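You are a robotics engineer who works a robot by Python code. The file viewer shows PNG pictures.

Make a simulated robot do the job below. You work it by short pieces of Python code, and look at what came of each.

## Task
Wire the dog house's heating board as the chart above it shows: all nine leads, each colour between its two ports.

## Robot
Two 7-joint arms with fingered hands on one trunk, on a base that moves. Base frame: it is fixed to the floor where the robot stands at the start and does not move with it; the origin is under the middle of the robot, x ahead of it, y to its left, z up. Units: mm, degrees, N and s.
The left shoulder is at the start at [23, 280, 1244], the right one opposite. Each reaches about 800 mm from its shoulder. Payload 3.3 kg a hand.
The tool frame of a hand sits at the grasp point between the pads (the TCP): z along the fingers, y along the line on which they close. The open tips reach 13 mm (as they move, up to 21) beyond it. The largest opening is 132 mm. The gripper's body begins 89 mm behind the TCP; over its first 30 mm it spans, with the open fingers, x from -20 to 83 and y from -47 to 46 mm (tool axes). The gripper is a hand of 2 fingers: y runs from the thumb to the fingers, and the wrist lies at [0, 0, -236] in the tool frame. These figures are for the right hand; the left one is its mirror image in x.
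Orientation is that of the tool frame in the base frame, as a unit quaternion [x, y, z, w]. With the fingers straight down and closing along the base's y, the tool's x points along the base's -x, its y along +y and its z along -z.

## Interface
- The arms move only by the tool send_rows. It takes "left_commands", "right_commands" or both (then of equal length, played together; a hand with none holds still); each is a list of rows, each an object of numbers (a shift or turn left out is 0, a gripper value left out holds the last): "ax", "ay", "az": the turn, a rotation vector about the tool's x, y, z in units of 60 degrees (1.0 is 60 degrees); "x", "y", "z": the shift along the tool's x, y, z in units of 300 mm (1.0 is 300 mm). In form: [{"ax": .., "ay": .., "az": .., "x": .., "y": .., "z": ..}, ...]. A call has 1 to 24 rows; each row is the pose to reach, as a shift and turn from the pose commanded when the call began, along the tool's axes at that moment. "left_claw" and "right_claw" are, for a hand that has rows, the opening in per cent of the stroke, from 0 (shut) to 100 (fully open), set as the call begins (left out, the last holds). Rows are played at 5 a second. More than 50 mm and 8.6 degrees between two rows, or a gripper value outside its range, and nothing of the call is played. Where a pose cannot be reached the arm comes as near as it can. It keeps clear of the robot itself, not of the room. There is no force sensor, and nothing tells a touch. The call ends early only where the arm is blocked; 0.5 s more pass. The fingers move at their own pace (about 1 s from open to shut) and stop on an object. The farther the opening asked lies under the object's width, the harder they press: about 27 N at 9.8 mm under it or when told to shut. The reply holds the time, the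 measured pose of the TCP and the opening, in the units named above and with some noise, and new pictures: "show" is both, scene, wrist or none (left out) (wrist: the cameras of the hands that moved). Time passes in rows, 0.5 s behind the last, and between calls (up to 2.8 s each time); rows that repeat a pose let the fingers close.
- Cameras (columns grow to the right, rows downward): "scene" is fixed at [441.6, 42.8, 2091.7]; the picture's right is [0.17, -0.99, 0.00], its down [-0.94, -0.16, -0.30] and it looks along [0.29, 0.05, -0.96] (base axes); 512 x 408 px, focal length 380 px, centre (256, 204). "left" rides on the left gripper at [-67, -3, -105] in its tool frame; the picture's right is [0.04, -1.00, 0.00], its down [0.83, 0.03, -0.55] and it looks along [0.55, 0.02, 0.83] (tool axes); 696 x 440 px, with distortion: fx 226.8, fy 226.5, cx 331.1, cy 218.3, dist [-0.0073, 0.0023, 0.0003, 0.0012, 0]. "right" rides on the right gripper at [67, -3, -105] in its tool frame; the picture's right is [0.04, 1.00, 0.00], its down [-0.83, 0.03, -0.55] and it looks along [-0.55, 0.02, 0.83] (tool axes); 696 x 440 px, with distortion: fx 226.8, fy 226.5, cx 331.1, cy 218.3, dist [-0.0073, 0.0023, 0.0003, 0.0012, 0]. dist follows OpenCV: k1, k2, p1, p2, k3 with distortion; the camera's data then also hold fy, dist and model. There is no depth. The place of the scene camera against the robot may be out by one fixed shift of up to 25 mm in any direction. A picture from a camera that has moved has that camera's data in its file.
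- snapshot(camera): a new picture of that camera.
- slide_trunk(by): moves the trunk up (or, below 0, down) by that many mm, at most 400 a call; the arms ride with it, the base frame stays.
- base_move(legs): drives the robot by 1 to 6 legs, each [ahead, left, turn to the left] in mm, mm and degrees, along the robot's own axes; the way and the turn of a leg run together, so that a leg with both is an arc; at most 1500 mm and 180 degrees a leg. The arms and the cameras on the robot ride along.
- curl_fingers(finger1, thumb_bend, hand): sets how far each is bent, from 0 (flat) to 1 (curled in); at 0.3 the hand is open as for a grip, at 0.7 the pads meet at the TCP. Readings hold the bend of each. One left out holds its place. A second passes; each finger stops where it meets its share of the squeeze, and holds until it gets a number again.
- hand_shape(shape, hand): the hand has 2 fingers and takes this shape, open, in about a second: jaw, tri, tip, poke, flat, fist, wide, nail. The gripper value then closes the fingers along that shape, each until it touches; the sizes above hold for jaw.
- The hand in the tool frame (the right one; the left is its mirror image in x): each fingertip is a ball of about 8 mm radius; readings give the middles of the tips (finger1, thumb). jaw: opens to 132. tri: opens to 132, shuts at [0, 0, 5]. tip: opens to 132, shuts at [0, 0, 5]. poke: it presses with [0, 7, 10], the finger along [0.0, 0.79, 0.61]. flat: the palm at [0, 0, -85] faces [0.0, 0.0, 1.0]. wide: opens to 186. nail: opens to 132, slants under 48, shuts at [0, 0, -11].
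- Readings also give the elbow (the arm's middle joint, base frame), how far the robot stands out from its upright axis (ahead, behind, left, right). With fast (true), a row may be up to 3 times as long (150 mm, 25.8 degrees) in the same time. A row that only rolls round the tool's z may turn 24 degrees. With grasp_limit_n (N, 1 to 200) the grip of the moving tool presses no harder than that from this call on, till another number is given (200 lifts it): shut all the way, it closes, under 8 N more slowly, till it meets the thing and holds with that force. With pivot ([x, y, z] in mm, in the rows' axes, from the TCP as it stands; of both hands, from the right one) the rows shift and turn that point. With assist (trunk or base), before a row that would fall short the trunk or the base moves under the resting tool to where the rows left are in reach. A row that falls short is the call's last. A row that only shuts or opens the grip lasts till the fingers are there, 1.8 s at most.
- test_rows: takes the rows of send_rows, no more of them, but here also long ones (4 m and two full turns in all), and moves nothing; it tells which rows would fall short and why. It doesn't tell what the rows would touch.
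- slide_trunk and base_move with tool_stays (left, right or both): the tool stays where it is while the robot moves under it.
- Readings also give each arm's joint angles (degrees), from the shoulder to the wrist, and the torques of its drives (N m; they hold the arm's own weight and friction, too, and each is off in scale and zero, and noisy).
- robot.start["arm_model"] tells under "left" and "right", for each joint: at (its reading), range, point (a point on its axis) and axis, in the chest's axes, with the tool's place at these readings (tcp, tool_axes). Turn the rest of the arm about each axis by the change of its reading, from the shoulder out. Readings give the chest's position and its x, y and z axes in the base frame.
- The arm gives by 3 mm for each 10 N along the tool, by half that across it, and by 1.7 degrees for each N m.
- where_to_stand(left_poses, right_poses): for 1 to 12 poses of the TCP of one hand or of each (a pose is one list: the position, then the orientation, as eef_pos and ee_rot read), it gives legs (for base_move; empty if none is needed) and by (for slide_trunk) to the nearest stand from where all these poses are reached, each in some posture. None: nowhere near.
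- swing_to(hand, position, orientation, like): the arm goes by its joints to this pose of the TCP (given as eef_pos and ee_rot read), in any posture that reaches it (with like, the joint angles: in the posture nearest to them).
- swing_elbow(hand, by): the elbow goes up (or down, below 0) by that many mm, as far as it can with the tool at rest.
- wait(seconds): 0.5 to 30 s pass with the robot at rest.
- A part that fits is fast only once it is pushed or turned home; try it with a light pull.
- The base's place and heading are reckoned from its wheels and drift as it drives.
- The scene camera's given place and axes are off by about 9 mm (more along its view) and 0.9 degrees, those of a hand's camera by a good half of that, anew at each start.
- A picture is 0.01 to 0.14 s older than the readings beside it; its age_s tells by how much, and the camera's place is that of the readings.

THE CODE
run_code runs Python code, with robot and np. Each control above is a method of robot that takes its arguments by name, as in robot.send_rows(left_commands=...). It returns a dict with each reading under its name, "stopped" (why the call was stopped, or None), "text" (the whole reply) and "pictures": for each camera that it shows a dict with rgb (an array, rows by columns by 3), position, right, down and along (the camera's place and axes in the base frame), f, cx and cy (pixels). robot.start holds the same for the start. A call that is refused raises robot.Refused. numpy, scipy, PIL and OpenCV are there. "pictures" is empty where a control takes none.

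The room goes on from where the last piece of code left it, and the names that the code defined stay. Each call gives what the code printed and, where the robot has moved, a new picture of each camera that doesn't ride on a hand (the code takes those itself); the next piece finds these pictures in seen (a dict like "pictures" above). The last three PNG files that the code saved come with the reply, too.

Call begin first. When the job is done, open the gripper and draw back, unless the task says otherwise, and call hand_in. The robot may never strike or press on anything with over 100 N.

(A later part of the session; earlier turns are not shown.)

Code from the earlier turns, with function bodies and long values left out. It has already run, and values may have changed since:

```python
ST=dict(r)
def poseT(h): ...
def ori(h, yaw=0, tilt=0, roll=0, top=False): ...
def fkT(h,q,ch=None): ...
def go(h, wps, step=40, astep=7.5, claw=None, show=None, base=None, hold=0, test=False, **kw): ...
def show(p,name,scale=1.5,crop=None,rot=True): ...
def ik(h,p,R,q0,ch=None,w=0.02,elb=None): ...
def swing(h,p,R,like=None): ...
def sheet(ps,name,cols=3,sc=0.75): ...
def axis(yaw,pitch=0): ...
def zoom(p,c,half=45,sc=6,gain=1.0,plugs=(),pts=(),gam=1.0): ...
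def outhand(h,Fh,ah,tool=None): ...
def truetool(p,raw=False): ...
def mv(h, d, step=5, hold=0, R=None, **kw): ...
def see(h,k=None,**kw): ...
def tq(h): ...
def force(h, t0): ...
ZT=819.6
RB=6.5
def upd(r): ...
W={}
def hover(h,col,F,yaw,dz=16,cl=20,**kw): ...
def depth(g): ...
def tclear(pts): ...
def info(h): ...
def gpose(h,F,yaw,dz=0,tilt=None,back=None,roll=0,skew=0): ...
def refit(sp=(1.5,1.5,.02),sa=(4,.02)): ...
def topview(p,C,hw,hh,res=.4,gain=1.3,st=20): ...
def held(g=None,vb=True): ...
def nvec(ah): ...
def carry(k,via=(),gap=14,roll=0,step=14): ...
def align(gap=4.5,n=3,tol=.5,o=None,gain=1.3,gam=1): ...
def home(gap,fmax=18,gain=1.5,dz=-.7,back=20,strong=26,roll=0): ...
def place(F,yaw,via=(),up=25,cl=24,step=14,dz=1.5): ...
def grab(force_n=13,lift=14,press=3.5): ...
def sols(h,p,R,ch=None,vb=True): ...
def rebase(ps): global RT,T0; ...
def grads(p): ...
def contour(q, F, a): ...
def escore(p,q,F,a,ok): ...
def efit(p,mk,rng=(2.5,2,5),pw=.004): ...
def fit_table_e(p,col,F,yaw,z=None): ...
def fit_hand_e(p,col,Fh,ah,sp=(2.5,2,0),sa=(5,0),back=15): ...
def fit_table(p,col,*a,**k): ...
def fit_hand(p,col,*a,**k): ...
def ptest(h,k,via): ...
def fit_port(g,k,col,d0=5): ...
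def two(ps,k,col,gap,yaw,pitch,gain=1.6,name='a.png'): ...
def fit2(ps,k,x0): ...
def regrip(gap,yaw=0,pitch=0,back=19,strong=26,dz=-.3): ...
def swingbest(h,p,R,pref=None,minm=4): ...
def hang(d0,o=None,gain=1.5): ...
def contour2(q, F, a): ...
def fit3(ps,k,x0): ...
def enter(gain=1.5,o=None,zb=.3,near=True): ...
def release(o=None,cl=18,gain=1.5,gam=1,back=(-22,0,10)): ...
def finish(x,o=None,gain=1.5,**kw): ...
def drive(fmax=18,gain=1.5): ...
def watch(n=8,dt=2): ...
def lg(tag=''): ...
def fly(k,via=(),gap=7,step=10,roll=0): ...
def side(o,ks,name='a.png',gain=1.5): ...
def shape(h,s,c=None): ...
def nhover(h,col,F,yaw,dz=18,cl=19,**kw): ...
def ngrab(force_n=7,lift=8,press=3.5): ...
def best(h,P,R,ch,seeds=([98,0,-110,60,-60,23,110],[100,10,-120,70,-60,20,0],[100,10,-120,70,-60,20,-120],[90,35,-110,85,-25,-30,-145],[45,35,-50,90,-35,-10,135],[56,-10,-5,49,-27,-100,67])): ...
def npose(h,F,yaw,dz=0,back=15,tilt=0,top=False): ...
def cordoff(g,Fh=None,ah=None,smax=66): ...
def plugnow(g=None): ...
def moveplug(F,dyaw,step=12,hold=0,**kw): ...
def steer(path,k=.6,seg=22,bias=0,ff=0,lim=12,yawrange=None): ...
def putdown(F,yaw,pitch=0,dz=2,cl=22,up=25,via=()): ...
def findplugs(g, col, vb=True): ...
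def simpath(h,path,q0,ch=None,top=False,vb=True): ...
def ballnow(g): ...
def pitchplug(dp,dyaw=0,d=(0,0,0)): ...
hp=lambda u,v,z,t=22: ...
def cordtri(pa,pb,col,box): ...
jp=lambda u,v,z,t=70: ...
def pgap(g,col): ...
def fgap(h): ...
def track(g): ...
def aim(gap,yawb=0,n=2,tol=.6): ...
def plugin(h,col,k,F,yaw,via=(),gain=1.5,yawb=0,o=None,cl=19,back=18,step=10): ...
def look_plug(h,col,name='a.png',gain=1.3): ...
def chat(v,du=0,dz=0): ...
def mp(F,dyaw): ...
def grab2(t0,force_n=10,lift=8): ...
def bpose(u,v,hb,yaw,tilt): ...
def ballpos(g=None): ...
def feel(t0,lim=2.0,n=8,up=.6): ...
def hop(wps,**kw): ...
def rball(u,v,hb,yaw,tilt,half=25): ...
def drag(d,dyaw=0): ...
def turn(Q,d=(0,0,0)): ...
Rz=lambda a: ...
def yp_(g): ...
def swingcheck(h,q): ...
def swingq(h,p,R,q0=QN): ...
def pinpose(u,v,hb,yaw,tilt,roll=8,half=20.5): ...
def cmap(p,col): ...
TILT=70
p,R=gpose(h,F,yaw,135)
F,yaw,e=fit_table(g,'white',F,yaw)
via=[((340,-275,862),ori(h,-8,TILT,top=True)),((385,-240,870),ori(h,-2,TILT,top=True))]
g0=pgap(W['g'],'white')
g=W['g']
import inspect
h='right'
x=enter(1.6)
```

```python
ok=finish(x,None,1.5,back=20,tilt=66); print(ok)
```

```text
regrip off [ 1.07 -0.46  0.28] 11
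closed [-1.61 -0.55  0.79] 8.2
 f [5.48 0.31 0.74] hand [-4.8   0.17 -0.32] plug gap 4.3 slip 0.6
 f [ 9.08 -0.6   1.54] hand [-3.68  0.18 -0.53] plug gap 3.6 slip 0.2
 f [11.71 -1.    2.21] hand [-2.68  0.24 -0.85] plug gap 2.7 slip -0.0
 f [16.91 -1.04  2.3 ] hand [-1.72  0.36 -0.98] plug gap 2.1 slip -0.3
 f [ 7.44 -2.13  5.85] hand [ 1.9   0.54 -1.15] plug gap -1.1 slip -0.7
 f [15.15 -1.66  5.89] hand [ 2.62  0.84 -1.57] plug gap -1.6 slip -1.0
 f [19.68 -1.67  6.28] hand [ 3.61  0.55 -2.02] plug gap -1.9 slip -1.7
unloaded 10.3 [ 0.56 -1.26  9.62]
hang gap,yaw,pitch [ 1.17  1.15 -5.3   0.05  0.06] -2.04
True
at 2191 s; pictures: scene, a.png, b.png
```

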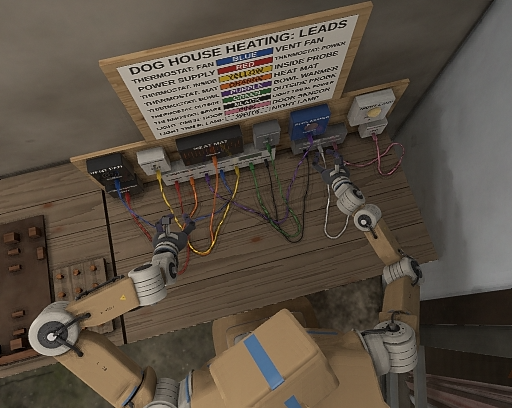

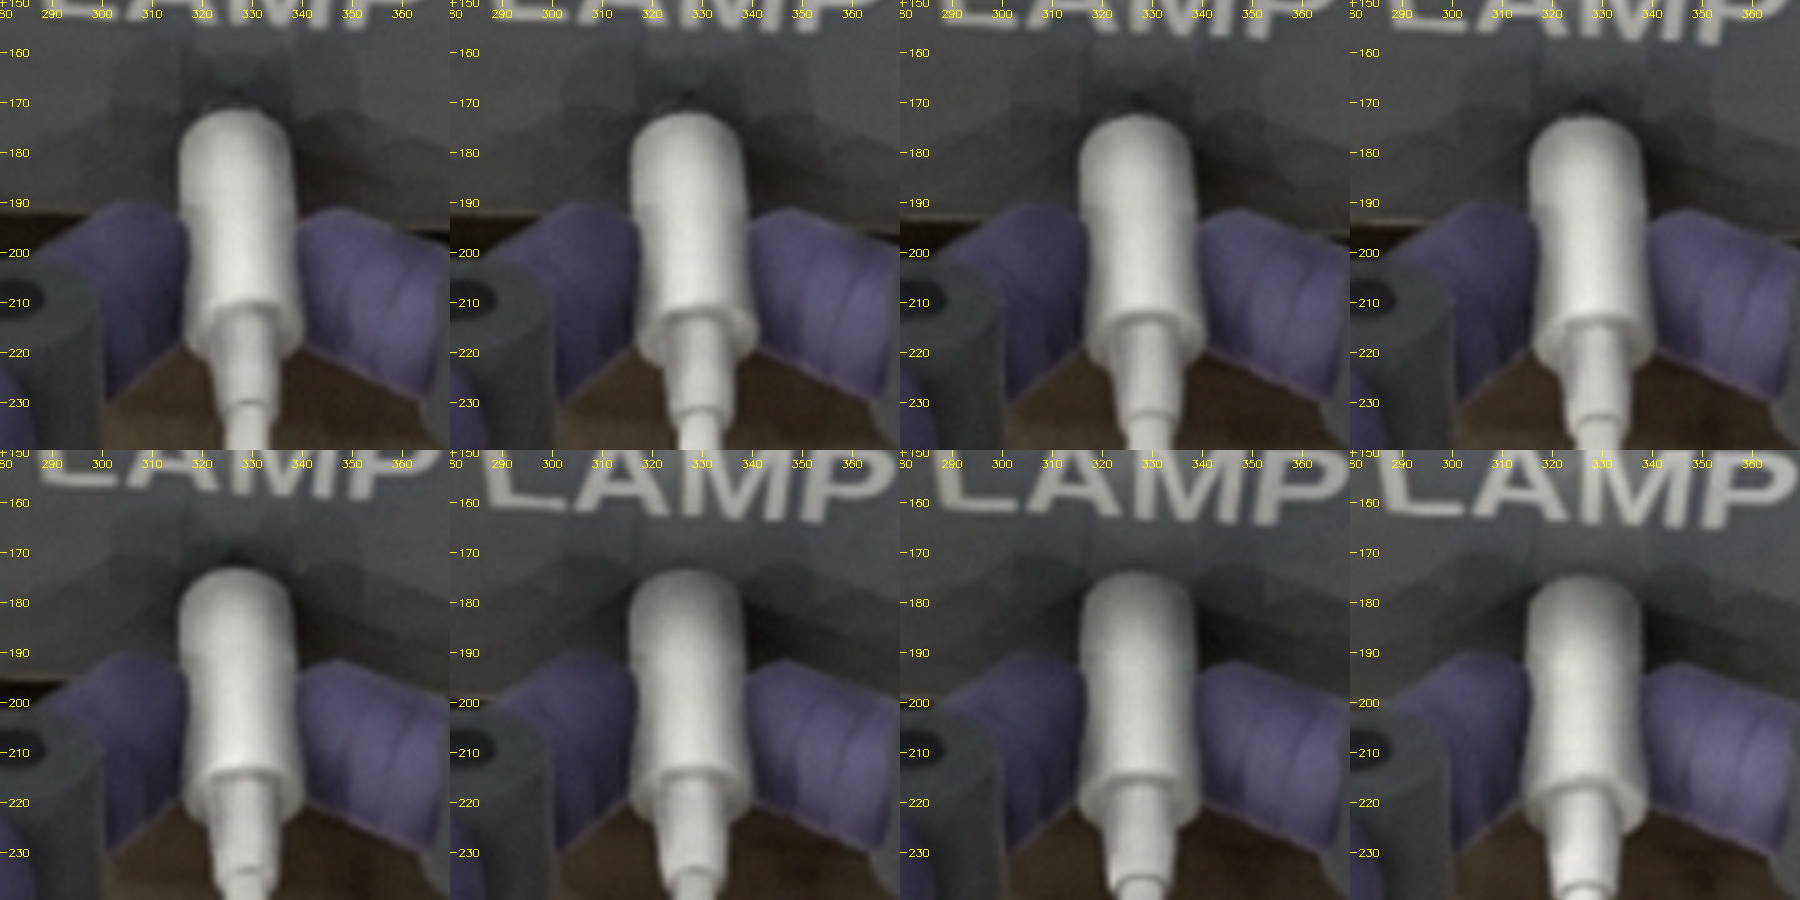

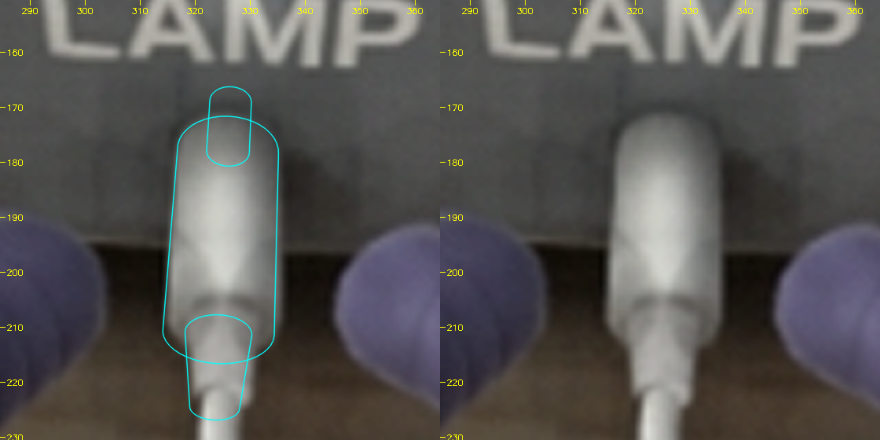

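```python
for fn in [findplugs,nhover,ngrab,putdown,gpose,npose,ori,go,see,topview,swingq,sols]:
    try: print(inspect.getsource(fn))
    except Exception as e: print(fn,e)
mv(h,[-35,0,45],step=15); info(h)
r=go(h,(np.array([330,-290,1000.]),ori(h,0,45,top=True)),step=20,astep=6,hold=1); info(h)
g=see(h); show(g,'a.png',2)
print(findplugs(g,'white'))
```

```text
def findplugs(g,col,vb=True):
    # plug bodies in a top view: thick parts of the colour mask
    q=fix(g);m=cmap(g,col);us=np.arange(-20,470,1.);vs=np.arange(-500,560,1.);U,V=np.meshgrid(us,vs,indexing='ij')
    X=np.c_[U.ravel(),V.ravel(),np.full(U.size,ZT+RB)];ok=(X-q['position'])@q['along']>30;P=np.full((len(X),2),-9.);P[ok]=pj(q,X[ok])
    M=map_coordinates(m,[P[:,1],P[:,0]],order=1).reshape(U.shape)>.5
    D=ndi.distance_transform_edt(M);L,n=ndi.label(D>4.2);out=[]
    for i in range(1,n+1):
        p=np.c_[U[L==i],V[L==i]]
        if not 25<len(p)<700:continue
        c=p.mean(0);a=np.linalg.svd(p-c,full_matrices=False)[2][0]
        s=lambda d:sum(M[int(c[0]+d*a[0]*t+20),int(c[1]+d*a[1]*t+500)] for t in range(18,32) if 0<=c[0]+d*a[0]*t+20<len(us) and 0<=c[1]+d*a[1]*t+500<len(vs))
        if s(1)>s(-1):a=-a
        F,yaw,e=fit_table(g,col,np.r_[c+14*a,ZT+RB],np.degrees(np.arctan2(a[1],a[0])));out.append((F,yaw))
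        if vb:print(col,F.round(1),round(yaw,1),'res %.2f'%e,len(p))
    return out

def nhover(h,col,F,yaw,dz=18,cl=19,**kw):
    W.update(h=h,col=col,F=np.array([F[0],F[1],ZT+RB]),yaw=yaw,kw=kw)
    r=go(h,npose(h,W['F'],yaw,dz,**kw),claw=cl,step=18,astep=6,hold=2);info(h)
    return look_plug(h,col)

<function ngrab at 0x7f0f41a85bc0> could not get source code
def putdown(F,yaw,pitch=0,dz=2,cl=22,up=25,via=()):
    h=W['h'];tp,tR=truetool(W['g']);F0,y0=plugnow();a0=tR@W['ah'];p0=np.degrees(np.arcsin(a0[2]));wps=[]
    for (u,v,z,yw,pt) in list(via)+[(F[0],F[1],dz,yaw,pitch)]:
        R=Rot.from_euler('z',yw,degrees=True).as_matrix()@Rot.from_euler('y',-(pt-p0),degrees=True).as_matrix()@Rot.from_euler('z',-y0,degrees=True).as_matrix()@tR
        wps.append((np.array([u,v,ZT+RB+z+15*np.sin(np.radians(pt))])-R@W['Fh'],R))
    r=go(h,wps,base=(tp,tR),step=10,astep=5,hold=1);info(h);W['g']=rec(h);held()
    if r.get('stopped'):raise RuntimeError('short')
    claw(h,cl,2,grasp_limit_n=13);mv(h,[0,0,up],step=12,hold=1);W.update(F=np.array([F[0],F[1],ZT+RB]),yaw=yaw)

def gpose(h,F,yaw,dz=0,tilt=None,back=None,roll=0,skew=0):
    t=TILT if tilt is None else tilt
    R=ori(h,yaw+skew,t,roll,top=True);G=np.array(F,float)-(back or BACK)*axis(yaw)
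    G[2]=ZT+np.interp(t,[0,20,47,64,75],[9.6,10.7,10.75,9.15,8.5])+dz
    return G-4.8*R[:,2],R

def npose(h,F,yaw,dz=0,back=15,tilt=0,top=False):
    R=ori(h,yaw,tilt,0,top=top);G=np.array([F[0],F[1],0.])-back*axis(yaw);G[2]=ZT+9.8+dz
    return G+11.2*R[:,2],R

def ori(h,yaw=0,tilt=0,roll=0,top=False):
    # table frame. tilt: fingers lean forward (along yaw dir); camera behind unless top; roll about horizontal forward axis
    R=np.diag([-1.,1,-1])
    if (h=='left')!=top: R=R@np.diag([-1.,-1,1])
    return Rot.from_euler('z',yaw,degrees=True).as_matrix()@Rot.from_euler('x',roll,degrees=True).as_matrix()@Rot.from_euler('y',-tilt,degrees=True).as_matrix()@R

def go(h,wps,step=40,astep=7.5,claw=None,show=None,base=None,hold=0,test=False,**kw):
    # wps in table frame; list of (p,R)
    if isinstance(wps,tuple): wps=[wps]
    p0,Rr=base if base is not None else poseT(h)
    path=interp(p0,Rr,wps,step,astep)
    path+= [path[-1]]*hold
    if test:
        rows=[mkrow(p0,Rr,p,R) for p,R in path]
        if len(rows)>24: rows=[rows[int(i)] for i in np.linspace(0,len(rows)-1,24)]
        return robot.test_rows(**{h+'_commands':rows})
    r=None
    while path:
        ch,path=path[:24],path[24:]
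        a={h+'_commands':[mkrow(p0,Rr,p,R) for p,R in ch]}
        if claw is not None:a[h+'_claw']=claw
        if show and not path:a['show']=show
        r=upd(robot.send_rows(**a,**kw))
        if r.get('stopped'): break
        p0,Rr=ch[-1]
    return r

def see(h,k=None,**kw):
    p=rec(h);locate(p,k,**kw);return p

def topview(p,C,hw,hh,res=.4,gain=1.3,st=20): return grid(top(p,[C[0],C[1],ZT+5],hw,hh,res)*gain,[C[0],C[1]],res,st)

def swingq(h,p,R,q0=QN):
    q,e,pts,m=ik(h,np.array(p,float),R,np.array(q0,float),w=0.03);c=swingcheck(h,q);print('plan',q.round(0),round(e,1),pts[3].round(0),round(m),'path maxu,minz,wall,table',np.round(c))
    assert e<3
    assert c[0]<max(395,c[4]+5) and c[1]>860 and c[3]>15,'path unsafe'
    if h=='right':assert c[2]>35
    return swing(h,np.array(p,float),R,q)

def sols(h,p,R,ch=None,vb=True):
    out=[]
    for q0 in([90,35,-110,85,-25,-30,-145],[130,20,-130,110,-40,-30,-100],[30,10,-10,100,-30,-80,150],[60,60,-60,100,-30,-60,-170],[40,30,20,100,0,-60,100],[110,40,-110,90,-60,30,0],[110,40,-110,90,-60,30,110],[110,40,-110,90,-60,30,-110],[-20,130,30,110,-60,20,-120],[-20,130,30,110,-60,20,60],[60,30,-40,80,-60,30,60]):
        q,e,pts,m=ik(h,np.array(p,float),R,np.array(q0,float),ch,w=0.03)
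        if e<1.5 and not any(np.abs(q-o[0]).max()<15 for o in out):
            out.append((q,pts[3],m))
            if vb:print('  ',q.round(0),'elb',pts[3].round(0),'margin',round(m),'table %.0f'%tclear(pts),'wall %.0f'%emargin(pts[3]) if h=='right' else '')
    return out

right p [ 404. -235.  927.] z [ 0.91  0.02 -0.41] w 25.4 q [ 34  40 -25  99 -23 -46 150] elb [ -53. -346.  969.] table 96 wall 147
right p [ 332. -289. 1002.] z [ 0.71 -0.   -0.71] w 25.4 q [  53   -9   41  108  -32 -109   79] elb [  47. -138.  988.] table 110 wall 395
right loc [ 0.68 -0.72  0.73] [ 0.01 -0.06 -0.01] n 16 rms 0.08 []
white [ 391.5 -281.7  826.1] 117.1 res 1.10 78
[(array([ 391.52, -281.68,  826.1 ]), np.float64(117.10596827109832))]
at 2196 s; pictures: scene, a.png
```

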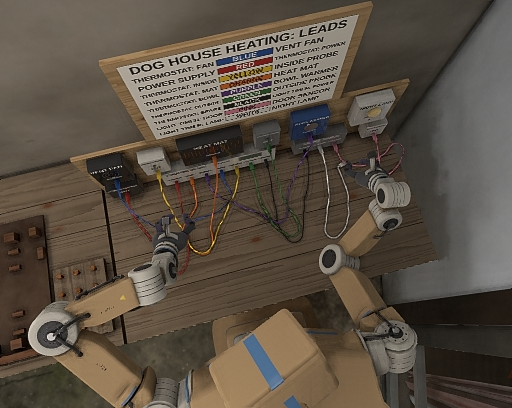

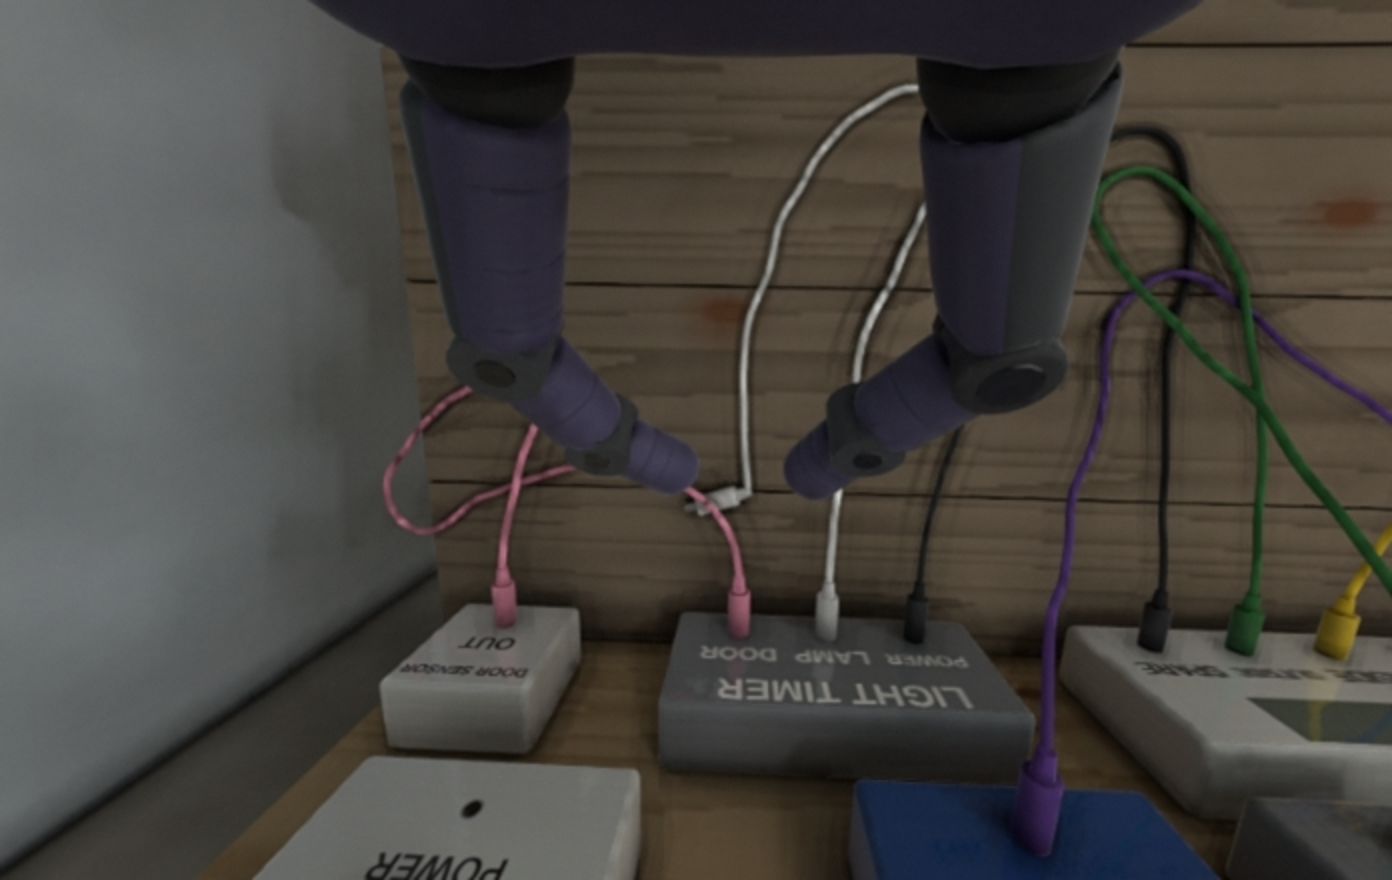

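```python
im=topview(g,(330,-310),190,150,res=.3,gain=1.6)
import PIL.Image as PI
def sv(im,n):
    PI.fromarray(np.clip(im,0,255).astype(np.uint8)).save(n)
sv(im,'a.png')
F,yaw,e=fit_table(g,'white',np.array([402,-313,ZT+RB]),-63);print(F,yaw,e)
```

```text
[ 404.75 -306.69  826.1 ] -61.073870664379996 1.0301049804377127
at 2196 s; pictures: a.png
```

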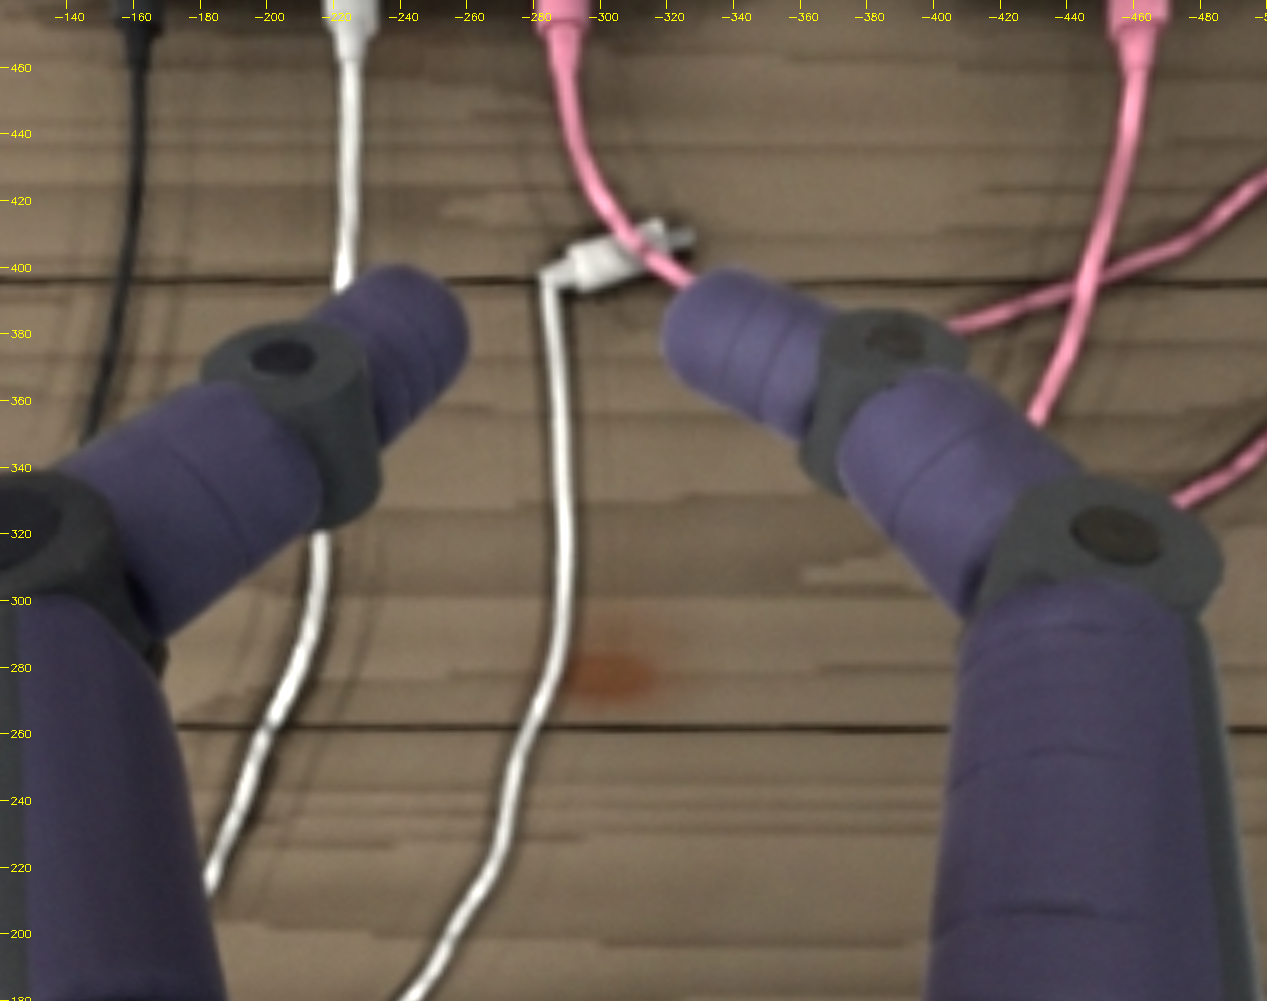

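```python
P,R=pinpose(335,-289,40,0,55)
print(go(h,[(P,R),pinpose(335,-289,12,0,55),pinpose(235,-300,12,0,55)],test=True)['text'].split('\n')[0])
r=go(h,[(np.array([315,-270,930.]),R),(P,R)],step=18,astep=5,hold=2);info(h)
g=see(h);sv(topview(g,(340,-290),110,90,res=.25,gain=1.6),'a.png')
tp,tR=truetool(g);print(tp,tp+tR@np.array([0,20.5,4.8]),tp+tR@np.array([0,-20.5,4.8]))
```

```text
every row is in reach
SHORT: right hand out of reach, approached as far as the arm can: row 8 (row 8: the arm would meet the robot's body; short by 18.0 mm and 0.0 degrees)
right p [ 321. -268.  894.] z [ 0.82  0.08 -0.57] w 25.4 q [ 45 -17  38 106  77 -89 -22] elb [ 19. -99. 961.] table 86 wall 423
right loc [-0.13 -1.29  0.45] [ 0.03  0.02 -0.  ] n 8 rms 0.05 []
[ 321.06 -269.99  894.16] [ 325.01 -289.92  888.66] [ 324.98 -249.3   894.21]
at 2200 s; pictures: scene, a.png
```

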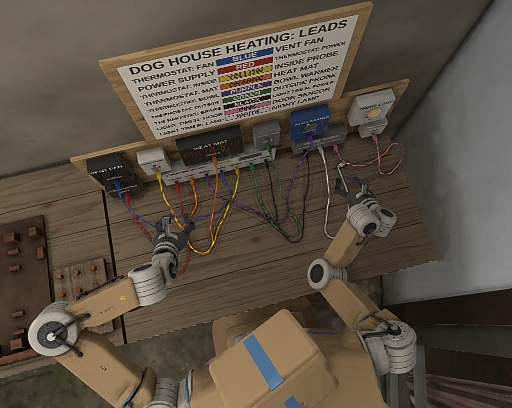

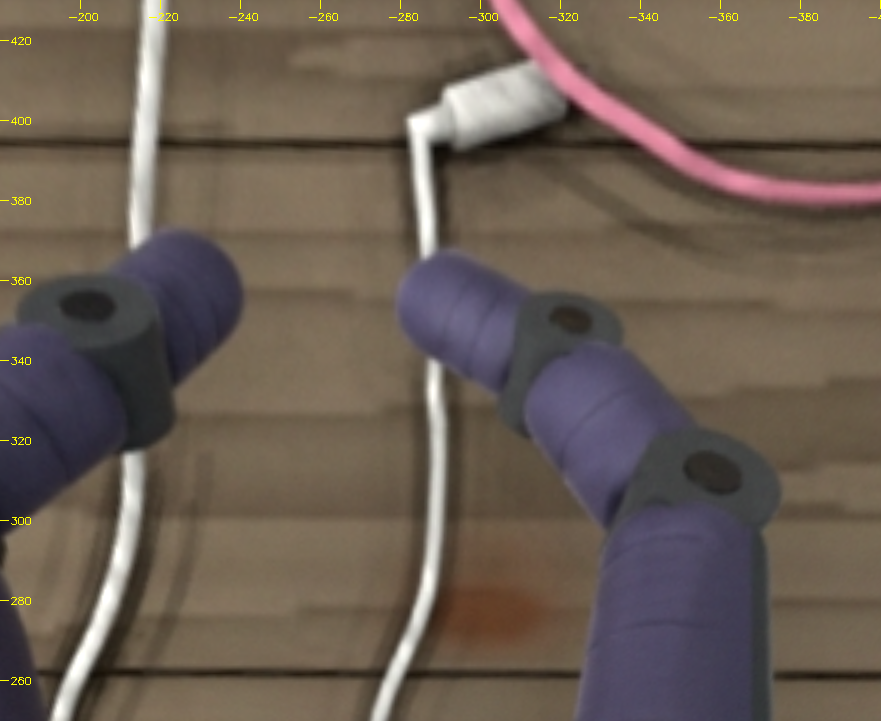

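```python
for (u,v,hb,t) in [(335,-289,12,55),(235,-300,12,55),(335,-289,12,35),(235,-300,12,35),(270,-300,150,45)]:
    print(u,v,hb,t);sols(h,*pinpose(u,v,hb,0,t))
```

```text
335 -289 12 55
   [  83.   64. -115.  103.   -3.  -31. -162.] elb [ -48. -420. 1117.] margin 10 table 103 wall 76
   [ 17.  17.  19.  99. -52. -50. 136.] elb [ -97. -260.  892.] margin 32 table 43 wall 216
   [  66.   65.  -92.  103.   -9.  -31. -168.] elb [ -65. -423. 1088.] margin 4 table 103 wall 66
   [ 17.  41.  -9. 101. -37. -39. 159.] elb [-111. -357.  946.] margin 13 table 91 wall 114
235 -300 12 55
   [ 102.   75. -147.  122.   15.  -36. -172.] elb [-107. -447. 1143.] margin 0 table 105 wall 26
   [ -4.  27.  23. 120. -58. -42. 156.] elb [-196. -309.  897.] margin 16 table 91 wall 129
   [ -64.  121.    3.  122.   34.  -38. -166.] elb [ -49. -420. 1186.] margin 2 table 104 wall 75
335 -289 12 35
   [  94.   56. -108.   91.  -39.  -12. -148.] elb [ -10. -397. 1148.] margin 24 table 162 wall 113
   [ 41.  -7.  46.  89. -50. -93.  98.] elb [   8. -158.  938.] margin 16 table 63 wall 359
   [  76.   57.  -81.   89.  -50.  -18. -156.] elb [ -19. -399. 1107.] margin 16 table 162 wall 108
   [ 38.  -8.  37.  93. -13. -93.  70.] elb [  -3. -148.  929.] margin 15 table 54 wall 365
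   [ 41.  30.   1.  80. -84. -52. 172.] elb [ -14. -317.  974.] margin 0 table 99 wall 191
   [ -64.  137.   27.   93.  -14.   -6. -130.] elb [  18. -360. 1221.] margin 2 table 162 wall 162
235 -300 12 35
   [  89.   74. -103.  115.  -42.  -22. -148.] elb [ -92. -442. 1140.] margin 24 table 162 wall 37
   [  26.  -12.   37.  117.   12. -105.   44.] elb [ -52. -126.  898.] margin 10 table 26 wall 368
   [  62.   74.  -70.  115.  -51.  -24. -151.] elb [-101. -441. 1107.] margin 21 table 162 wall 34
   [ -50.  123.   16.  117.  -15.  -18. -137.] elb [ -50. -411. 1230.] margin 16 table 162 wall 84
270 -300 150 45
   [ 108.   75.  -97.  120.  -57.  -19. -138.] elb [ -99. -443. 1176.] margin 24 table 273 wall 32
   [  84.   75.  -68.  120.  -65.  -20. -139.] elb [ -94. -443. 1148.] margin 19 table 273 wall 35
   [ -30.  117.   24.  122.  -33.  -15. -132.] elb [-101. -424. 1258.] margin 22 table 273 wall 51
at 2200 s; pictures: none, as the robot has not moved
```

```python
p,R0=poseT(h)
r=go(h,(np.array([300,-275,985.]),R0),step=15,hold=1);info(h)
P,R=pinpose(300,-295,160,0,35)
q,e,pts,m=ik(h,P,R,np.array([90,60,-105,100,-40,-15,-148.]),w=.03);print(q.round(0),e,swingcheck(h,q))
```

```text
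right p [ 299. -276.  987.] z [ 0.82  0.07 -0.57] w 25.4 q [  35    8    8  119   62 -108   30] elb [ -11. -213.  929.] table 52 wall 297
[ 117.   62. -104.  103.  -63.   -4. -138.] 0.022639126347941088 (np.float64(405.4100161847602), np.float64(975.7880149577536), np.float64(81.13879935591672), np.float64(52.2344077310172), np.float64(307.58762081948987))
at 2201 s; pictures: scene
```

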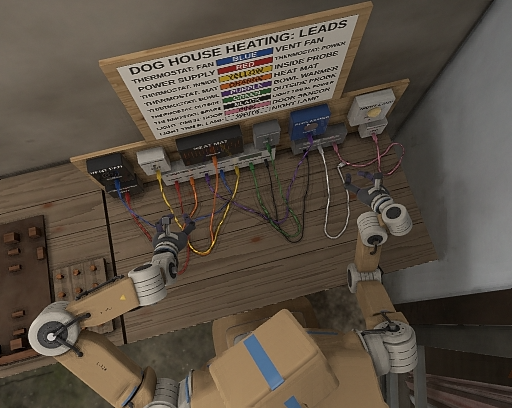

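```python
r=go(h,(np.array([270,-290,1040.]),R0),step=15,hold=1);info(h)
P,R=pinpose(285,-295,200,0,35)
q,e,pts,m=ik(h,P,R,np.array([90,60,-105,100,-40,-15,-148.]),w=.03);print(q.round(0),e,np.round(swingcheck(h,q)))
q0=np.array(ST[h+'_joint angles'])
for t in np.linspace(0,1,9):
    p,R_,pts=fkT(h,q0+t*(q-q0));print(p.round(0),R_[:,2].round(2),pts[3].round(0))
```

```text
SHORT: right hand out of reach, approached as far as the arm can: row 4 (row 4: joint 6 at its end (1 is at the shoulder); short by 7.0 mm and 0.0 degrees)
right p [ 277. -287. 1022.] z [ 0.82  0.09 -0.56] w 25.4 q [  38    7   16  125   44 -116   41] elb [  -1. -211.  936.] table 60 wall 303
[ 126.   62. -107.  105.  -68.    0. -135.] 0.03334627441387342 [ 382. 1016.   76.   60.  290.]
[ 275. -288. 1025.] [ 0.82  0.09 -0.56] [  -0. -214.  935.]
[ 324. -289. 1152.] [ 0.93 -0.15 -0.34] [  34. -242.  980.]
[ 344. -241. 1283.] [ 0.98 -0.21  0.01] [  54. -269. 1030.]
[ 343. -153. 1366.] [ 0.95 -0.05  0.3 ] [  62. -295. 1080.]
[ 343.  -65. 1371.] [0.91 0.22 0.35] [  56. -321. 1128.]
[ 357.  -28. 1307.] [0.9  0.41 0.16] [  39. -347. 1170.]
[ 370.  -66. 1208.] [ 0.89  0.42 -0.18] [  12. -371. 1203.]
[ 352. -164. 1108.] [ 0.8   0.27 -0.53] [ -22. -394. 1225.]
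[ 282. -275. 1026.] [ 0.57  0.11 -0.81] [ -60. -415. 1235.]
at 2203 s; pictures: scene
```

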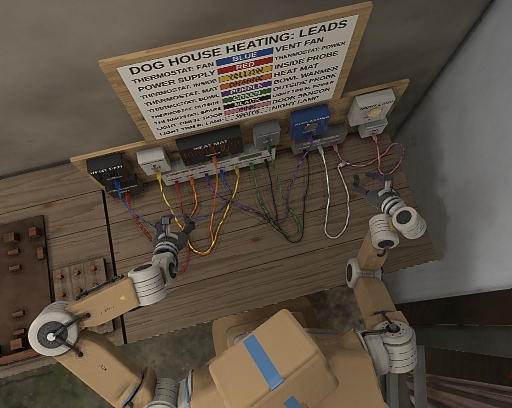

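```python
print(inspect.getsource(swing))
def hops(h,q,n=4):
    c=swingcheck(h,q);print('check',np.round(c));assert c[0]<max(395,c[4]+5) and c[1]>860 and c[3]>15 and (h=='left' or c[2]>35)
    q0=np.array(ST[h+'_joint angles'])
    for t in np.linspace(0,1,n+1)[1:]:
        qq=q0+t*(q-q0);p,R_,pts=fkT(h,qq);swing(h,p,R_,qq)
        d=np.abs(np.array(ST[h+'_joint angles'])-qq).max()
        if d>25:raise RuntimeError('other posture %.0f'%d)
hops(h,q,4)
```

```text
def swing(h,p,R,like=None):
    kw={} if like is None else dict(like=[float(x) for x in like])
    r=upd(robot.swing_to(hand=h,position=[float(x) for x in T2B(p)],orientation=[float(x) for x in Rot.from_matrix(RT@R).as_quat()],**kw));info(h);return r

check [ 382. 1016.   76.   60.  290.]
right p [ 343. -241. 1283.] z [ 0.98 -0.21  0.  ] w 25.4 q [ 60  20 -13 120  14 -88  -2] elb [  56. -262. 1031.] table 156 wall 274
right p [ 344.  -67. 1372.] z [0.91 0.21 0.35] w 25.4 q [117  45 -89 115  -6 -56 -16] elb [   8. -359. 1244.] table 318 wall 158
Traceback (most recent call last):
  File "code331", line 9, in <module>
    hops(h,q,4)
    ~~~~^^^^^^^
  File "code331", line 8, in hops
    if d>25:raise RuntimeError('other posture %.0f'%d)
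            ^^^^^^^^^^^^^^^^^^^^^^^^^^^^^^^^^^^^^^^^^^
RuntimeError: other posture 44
at 2206 s; pictures: scene
```

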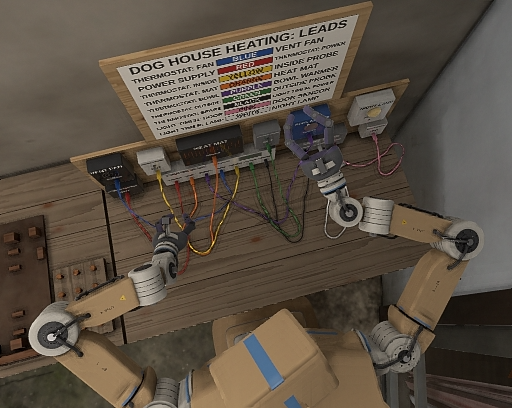

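```python
def hops(h,q,n=4):
    for i in range(n):
        c=swingcheck(h,q);print('check',np.round(c));assert c[0]<max(395,c[4]+5) and c[1]>860 and c[3]>15 and (h=='left' or c[2]>35)
        q0=np.array(ST[h+'_joint angles']);qq=q0+(q-q0)/(n-i);p,R_,pts=fkT(h,qq);swing(h,p,R_,qq)
hops(h,q,2)
print(go(h,[pinpose(350,-288,40,0,35),pinpose(350,-288,12,0,35),pinpose(262,-305,12,0,35)],test=True)['text'].split('\n')[0])
```

```text
check [ 390. 1015.   76.  318.  350.]
right p [ 378. -143. 1202.] z [ 0.94  0.26 -0.22] w 25.4 q [121  55 -96 111 -39 -28 -75] elb [ -28. -392. 1239.] table 318 wall 112
check [ 387. 1013.   77.  318.  387.]
right p [ 283. -275. 1023.] z [ 0.57  0.12 -0.81] w 25.4 q [ 124   63 -104  105  -69    0 -136] elb [ -61. -416. 1229.] table 321 wall 74
every row is in reach
at 2210 s; pictures: scene
```

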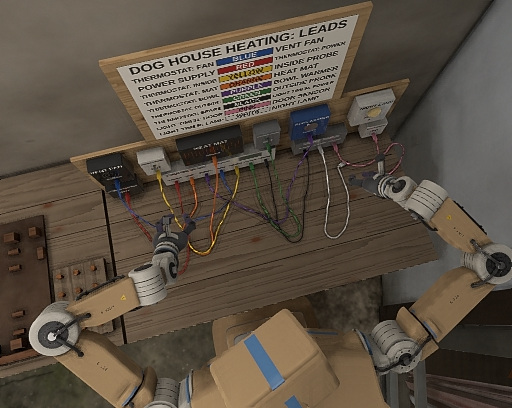

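```python
r=go(h,[pinpose(335,-288,80,0,35),pinpose(348,-288,22,0,35)],step=18,astep=5,hold=2);info(h)
g=see(h);sv(topview(g,(350,-290),100,80,res=.25,gain=1.6),'a.png')
tp,tR=truetool(g);print(tp,tp+tR@np.array([0,20.5,4.8]),tp+tR@np.array([0,-20.5,4.8]))
```

```text
right p [ 344. -267.  848.] z [ 0.57  0.11 -0.81] w 25.4 q [  96   54 -109   89  -40  -10 -147] elb [  -6. -392. 1159.] table 175 wall 120
no fix
[ 343.89 -267.03  848.82] [ 346.68 -286.78  842.09] [ 346.6  -246.18  847.76]
at 2213 s; pictures: scene, a.png
```

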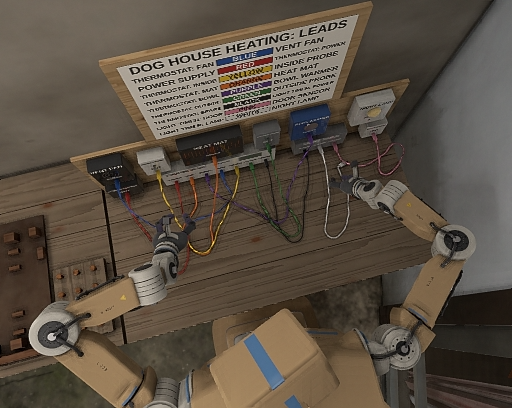

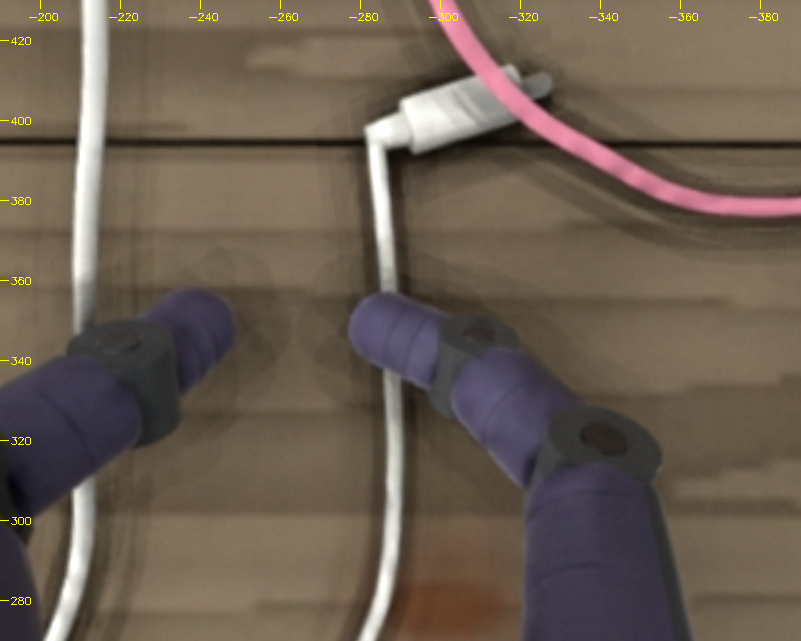

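```python
mv(h,[0,-.8,-6],hold=1);t0=tq(h)
for i in range(8):
    mv(h,[0,0,-1.2]);f=force(h,t0);p,R_=poseT(h);print(f,(p+R_@np.array([0,20.5,4.8]))[2]-ZT)
    if f[2]<-4:break
mv(h,[-45,-3,0],step=7,hold=1);print(force(h,t0));info(h)
g=see(h);sv(topview(g,(330,-290),100,90,res=.25,gain=1.6),'a.png')
```

```text
[ 0.49  0.03 -0.46] 16.67105350255872
[ 0.1   0.02 -0.  ] 14.67105350255872
[-1.55 -0.63  1.93] 14.571053502558698
[-0.64 -0.32 -0.47] 14.271053502558743
[ 1.47  0.35 -3.87] 12.394322930892372
[ 4.39  1.03 -7.97] 11.543451155095454
[-0.61  1.07 -9.29]
right p [ 304. -270.  839.] z [ 0.58  0.11 -0.81] w 25.7 q [  97   62 -112  100  -38  -16 -146] elb [ -36. -409. 1152.] table 162 wall 91
no fix
at 2220 s; pictures: scene, a.png
```

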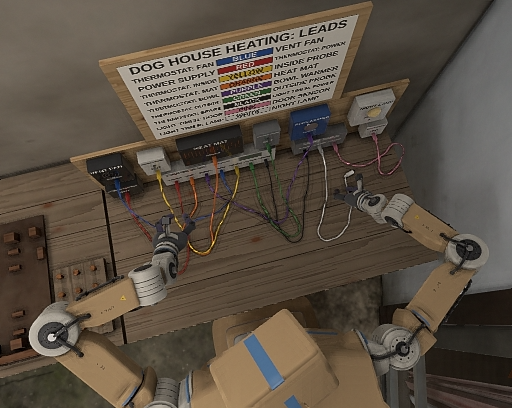

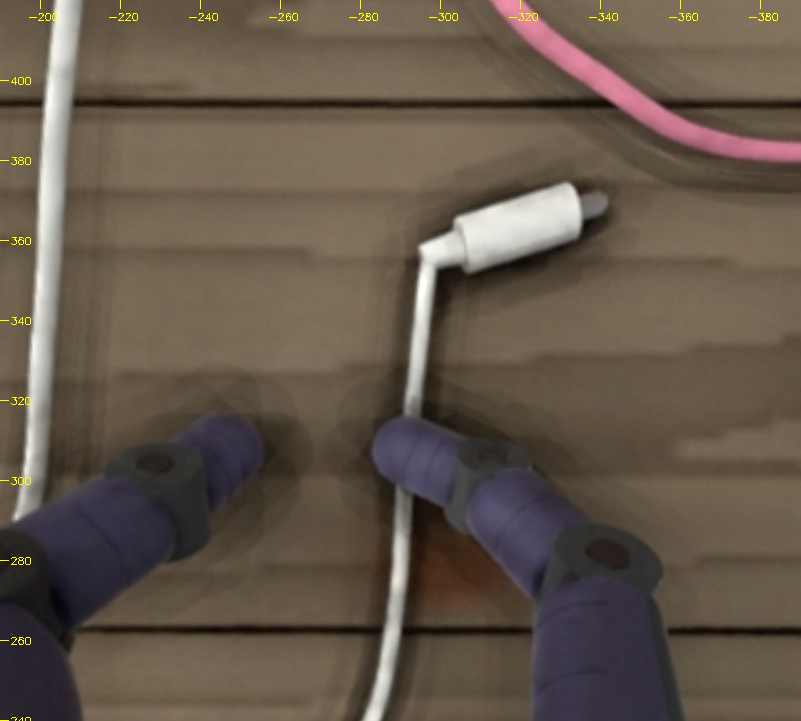

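```python
mv(h,[-55,0,0.5],step=7,hold=1);print(force(h,t0));info(h)
mv(h,[0,0,6],step=3,hold=1);mv(h,[25,0,70],step=15,hold=3);info(h)
g=see(h);sv(topview(g,(290,-290),150,130,res=.3,gain=1.6),'a.png');print(findplugs(g,'white'))
```

```text
[-0.24  1.75 -8.47]
right p [ 248. -272.  839.] z [ 0.58  0.11 -0.81] w 23.8 q [  97   71 -112  114  -40  -22 -146] elb [ -77. -432. 1151.] table 163 wall 53
right p [ 273. -273.  913.] z [ 0.57  0.11 -0.81] w 24.5 q [ 105   68 -105  111  -54  -14 -140] elb [ -66. -426. 1182.] table 237 wall 63
no fix
white [ 86.4 -76.7 826.1] 163.6 res 0.64 63
white [ 308.8 -349.6  826.1] -73.2 res 1.47 144
[(array([ 86.39, -76.66, 826.1 ]), np.float64(163.6161723801989)), (array([ 308.8 , -349.61,  826.1 ]), np.float64(-73.22806080761899))]
at 2224 s; pictures: scene, a.png
```

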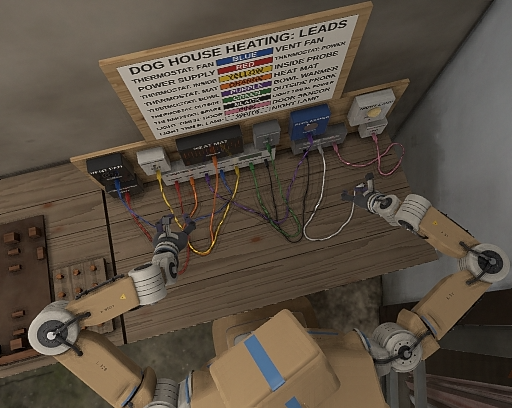

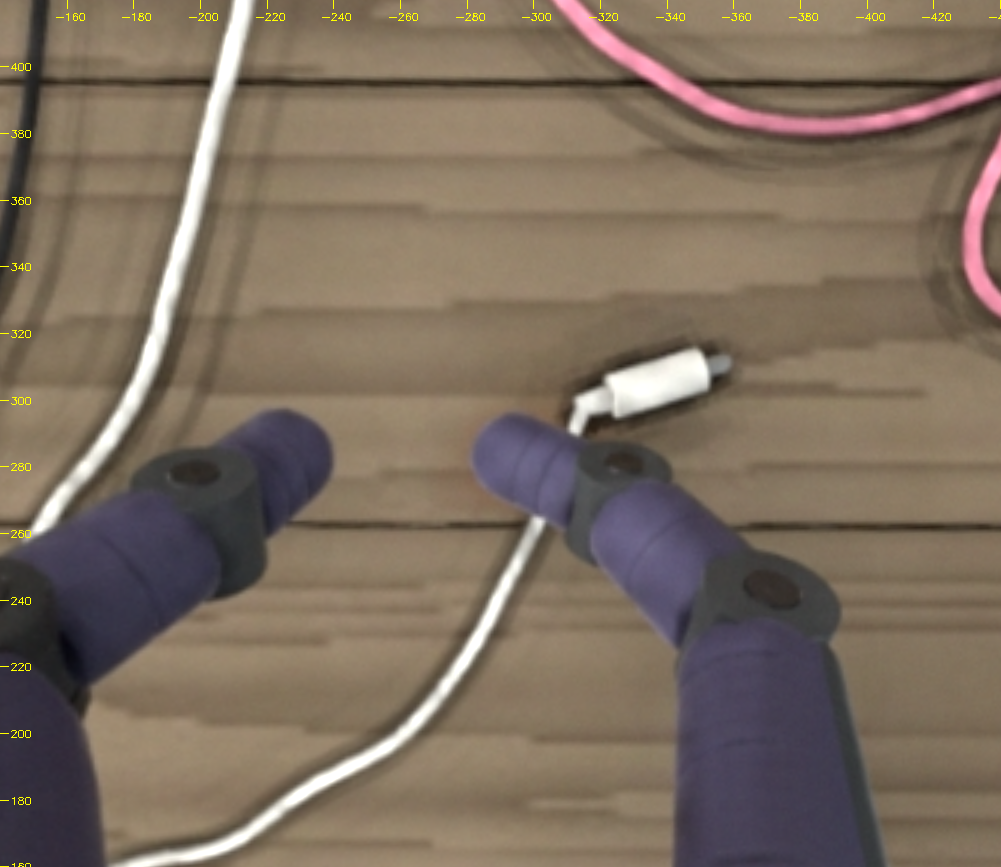

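```python
F=np.array([308.8,-349.6,ZT+RB]);yaw=-73.2
shape(h,'nail',19)
wps=[npose(h,F,-35,80,top=True,tilt=22),npose(h,F,yaw,60,top=True,tilt=22)]
t=go(h,wps+[npose(h,F,yaw,0,top=True,tilt=22),npose(h,(325,-330),-15,3,top=True,tilt=22)],test=True)['text'].split('\n')[0];print(t)
if t.startswith('every'):
    go(h,wps,step=18,astep=6);info(h)
    nhover(h,'white',F,yaw,cl=17,top=True,tilt=22)
```

```text
every row is in reach
right p [ 304. -338.  878.] z [ 0.11 -0.35 -0.93] w 24.1 q [ 104   26 -121   56  -78    2  -79] elb [  75. -276. 1204.] table 232 wall 268
right p [ 306. -341.  837.] z [ 0.11 -0.36 -0.92] w 23.3 q [  99   25 -122   53  -74    0  -79] elb [  76. -273. 1179.] table 189 wall 271
plug [ 308.43 -350.35  826.1 ] -72.8 res 1.33 n 0
at 2233 s; pictures: scene, a.png
```

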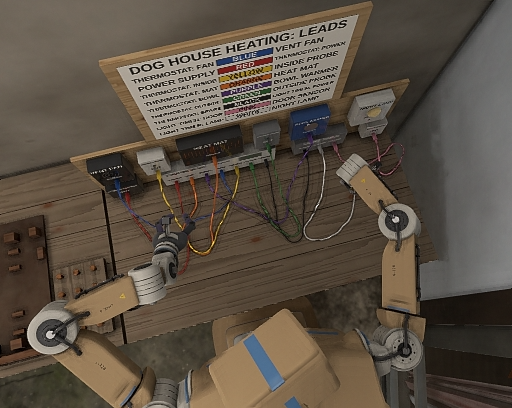

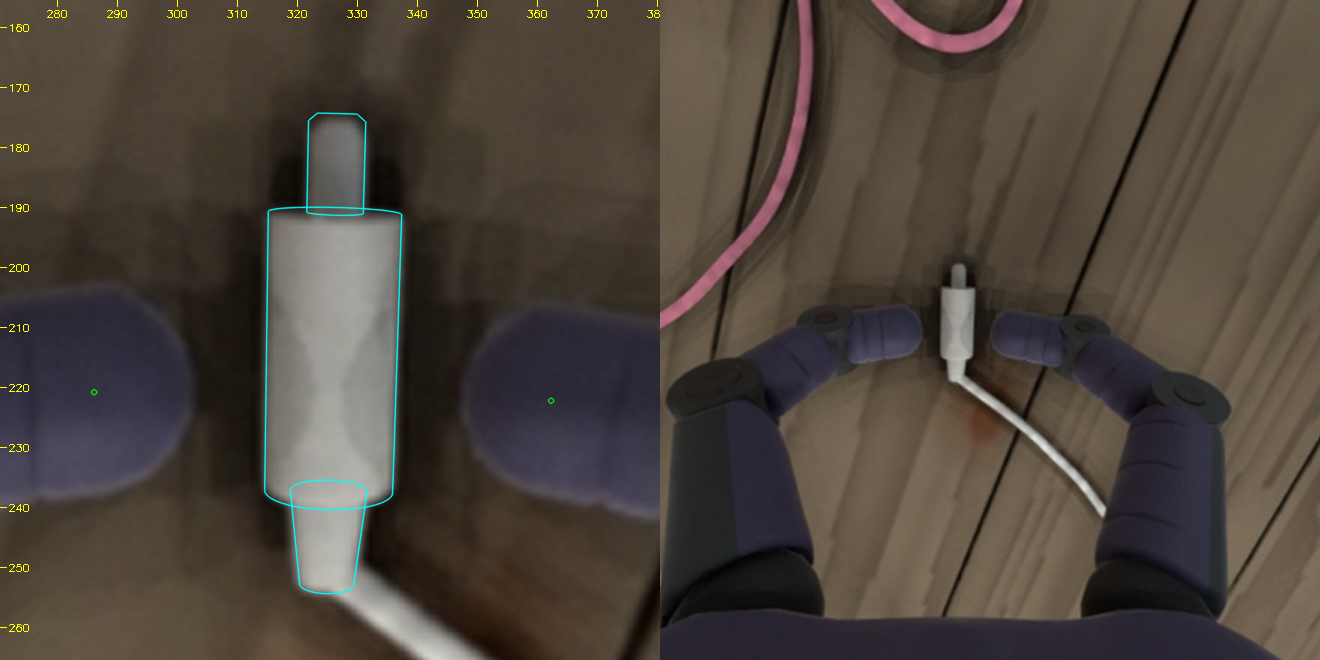

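```python
ngrab(7,12,press=4.5)
B=np.array([308.4,-350.4])-38*axis(-73)[:2];print(B,plugnow())
```

```text
touch 5 [ 0.33 -0.81 -6.37] ball height 10.3 n 0
held [12.69 -1.74 -4.08] [ 0.93 -0.01  0.38] w 9.8 ball 8.35 res 1.20 [-0.16 -0.43 -4.14]
  held t=2239 w=8.4 [0.94 0.61 0.92] [[0.3, 11.6, -11.6], [-0.2, -13.7, -10.8]]
[ 297.29 -314.06] (array([ 309.52, -350.52,  839.66]), np.float64(-73.45296255008773))
at 2239 s; pictures: scene, a.png
```

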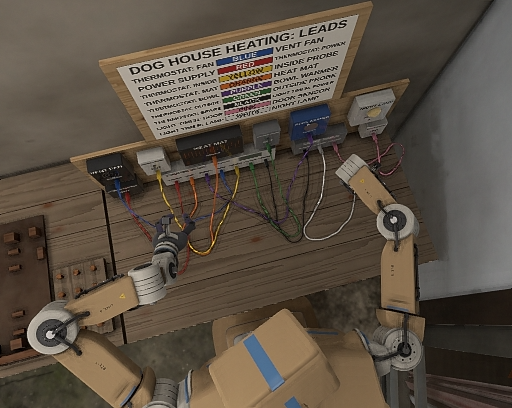

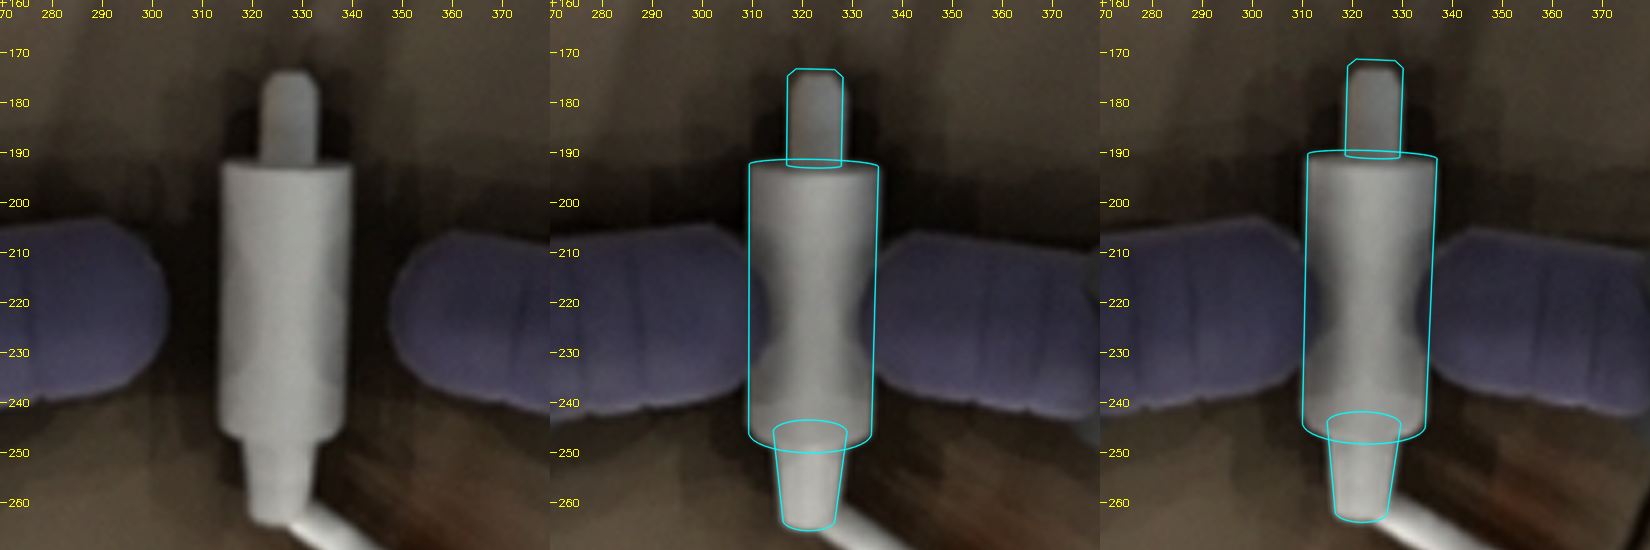

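```python
for y in (-44,-14):
    Fn=B+38*axis(y)[:2];mp((Fn[0],Fn[1],11),y-plugnow()[1])
putdown(Fn,-14,dz=1.5,cl=20,up=25)
upd(robot.wait(seconds=2))
g=look_plug(h,'white');info(h)
```

```text
[ 324. -341.  837.] -44 [-0.  0. -0.] cord -25.0 8.4
[ 333. -322.  836.] -14 [-0.4  0.   0. ] cord 1.0 8.4
right p [ 324. -321.  820.] z [ 0.37 -0.09 -0.92] w 8.4 q [ 100   43 -122   75  -50   -4 -134] elb [  33. -352. 1179.] table 172 wall 175
  held t=2244 w=8.4 [0.03 0.01 0.05] [[0.3, 11.6, -11.6], [-0.2, -13.7, -10.8]]
plug [ 463.69 -361.95  826.1 ] -3.8 res 0.15 n 0
Traceback (most recent call last):
  File "code338", line 5, in <module>
    g=look_plug(h,'white');info(h)
  File "code217", line 10, in look_plug
    if bad:raise RuntimeError('doubtful fit')
           ^^^^^^^^^^^^^^^^^^^^^^^^^^^^^^^^^^
RuntimeError: doubtful fit
at 2248 s; pictures: scene, a.png
```

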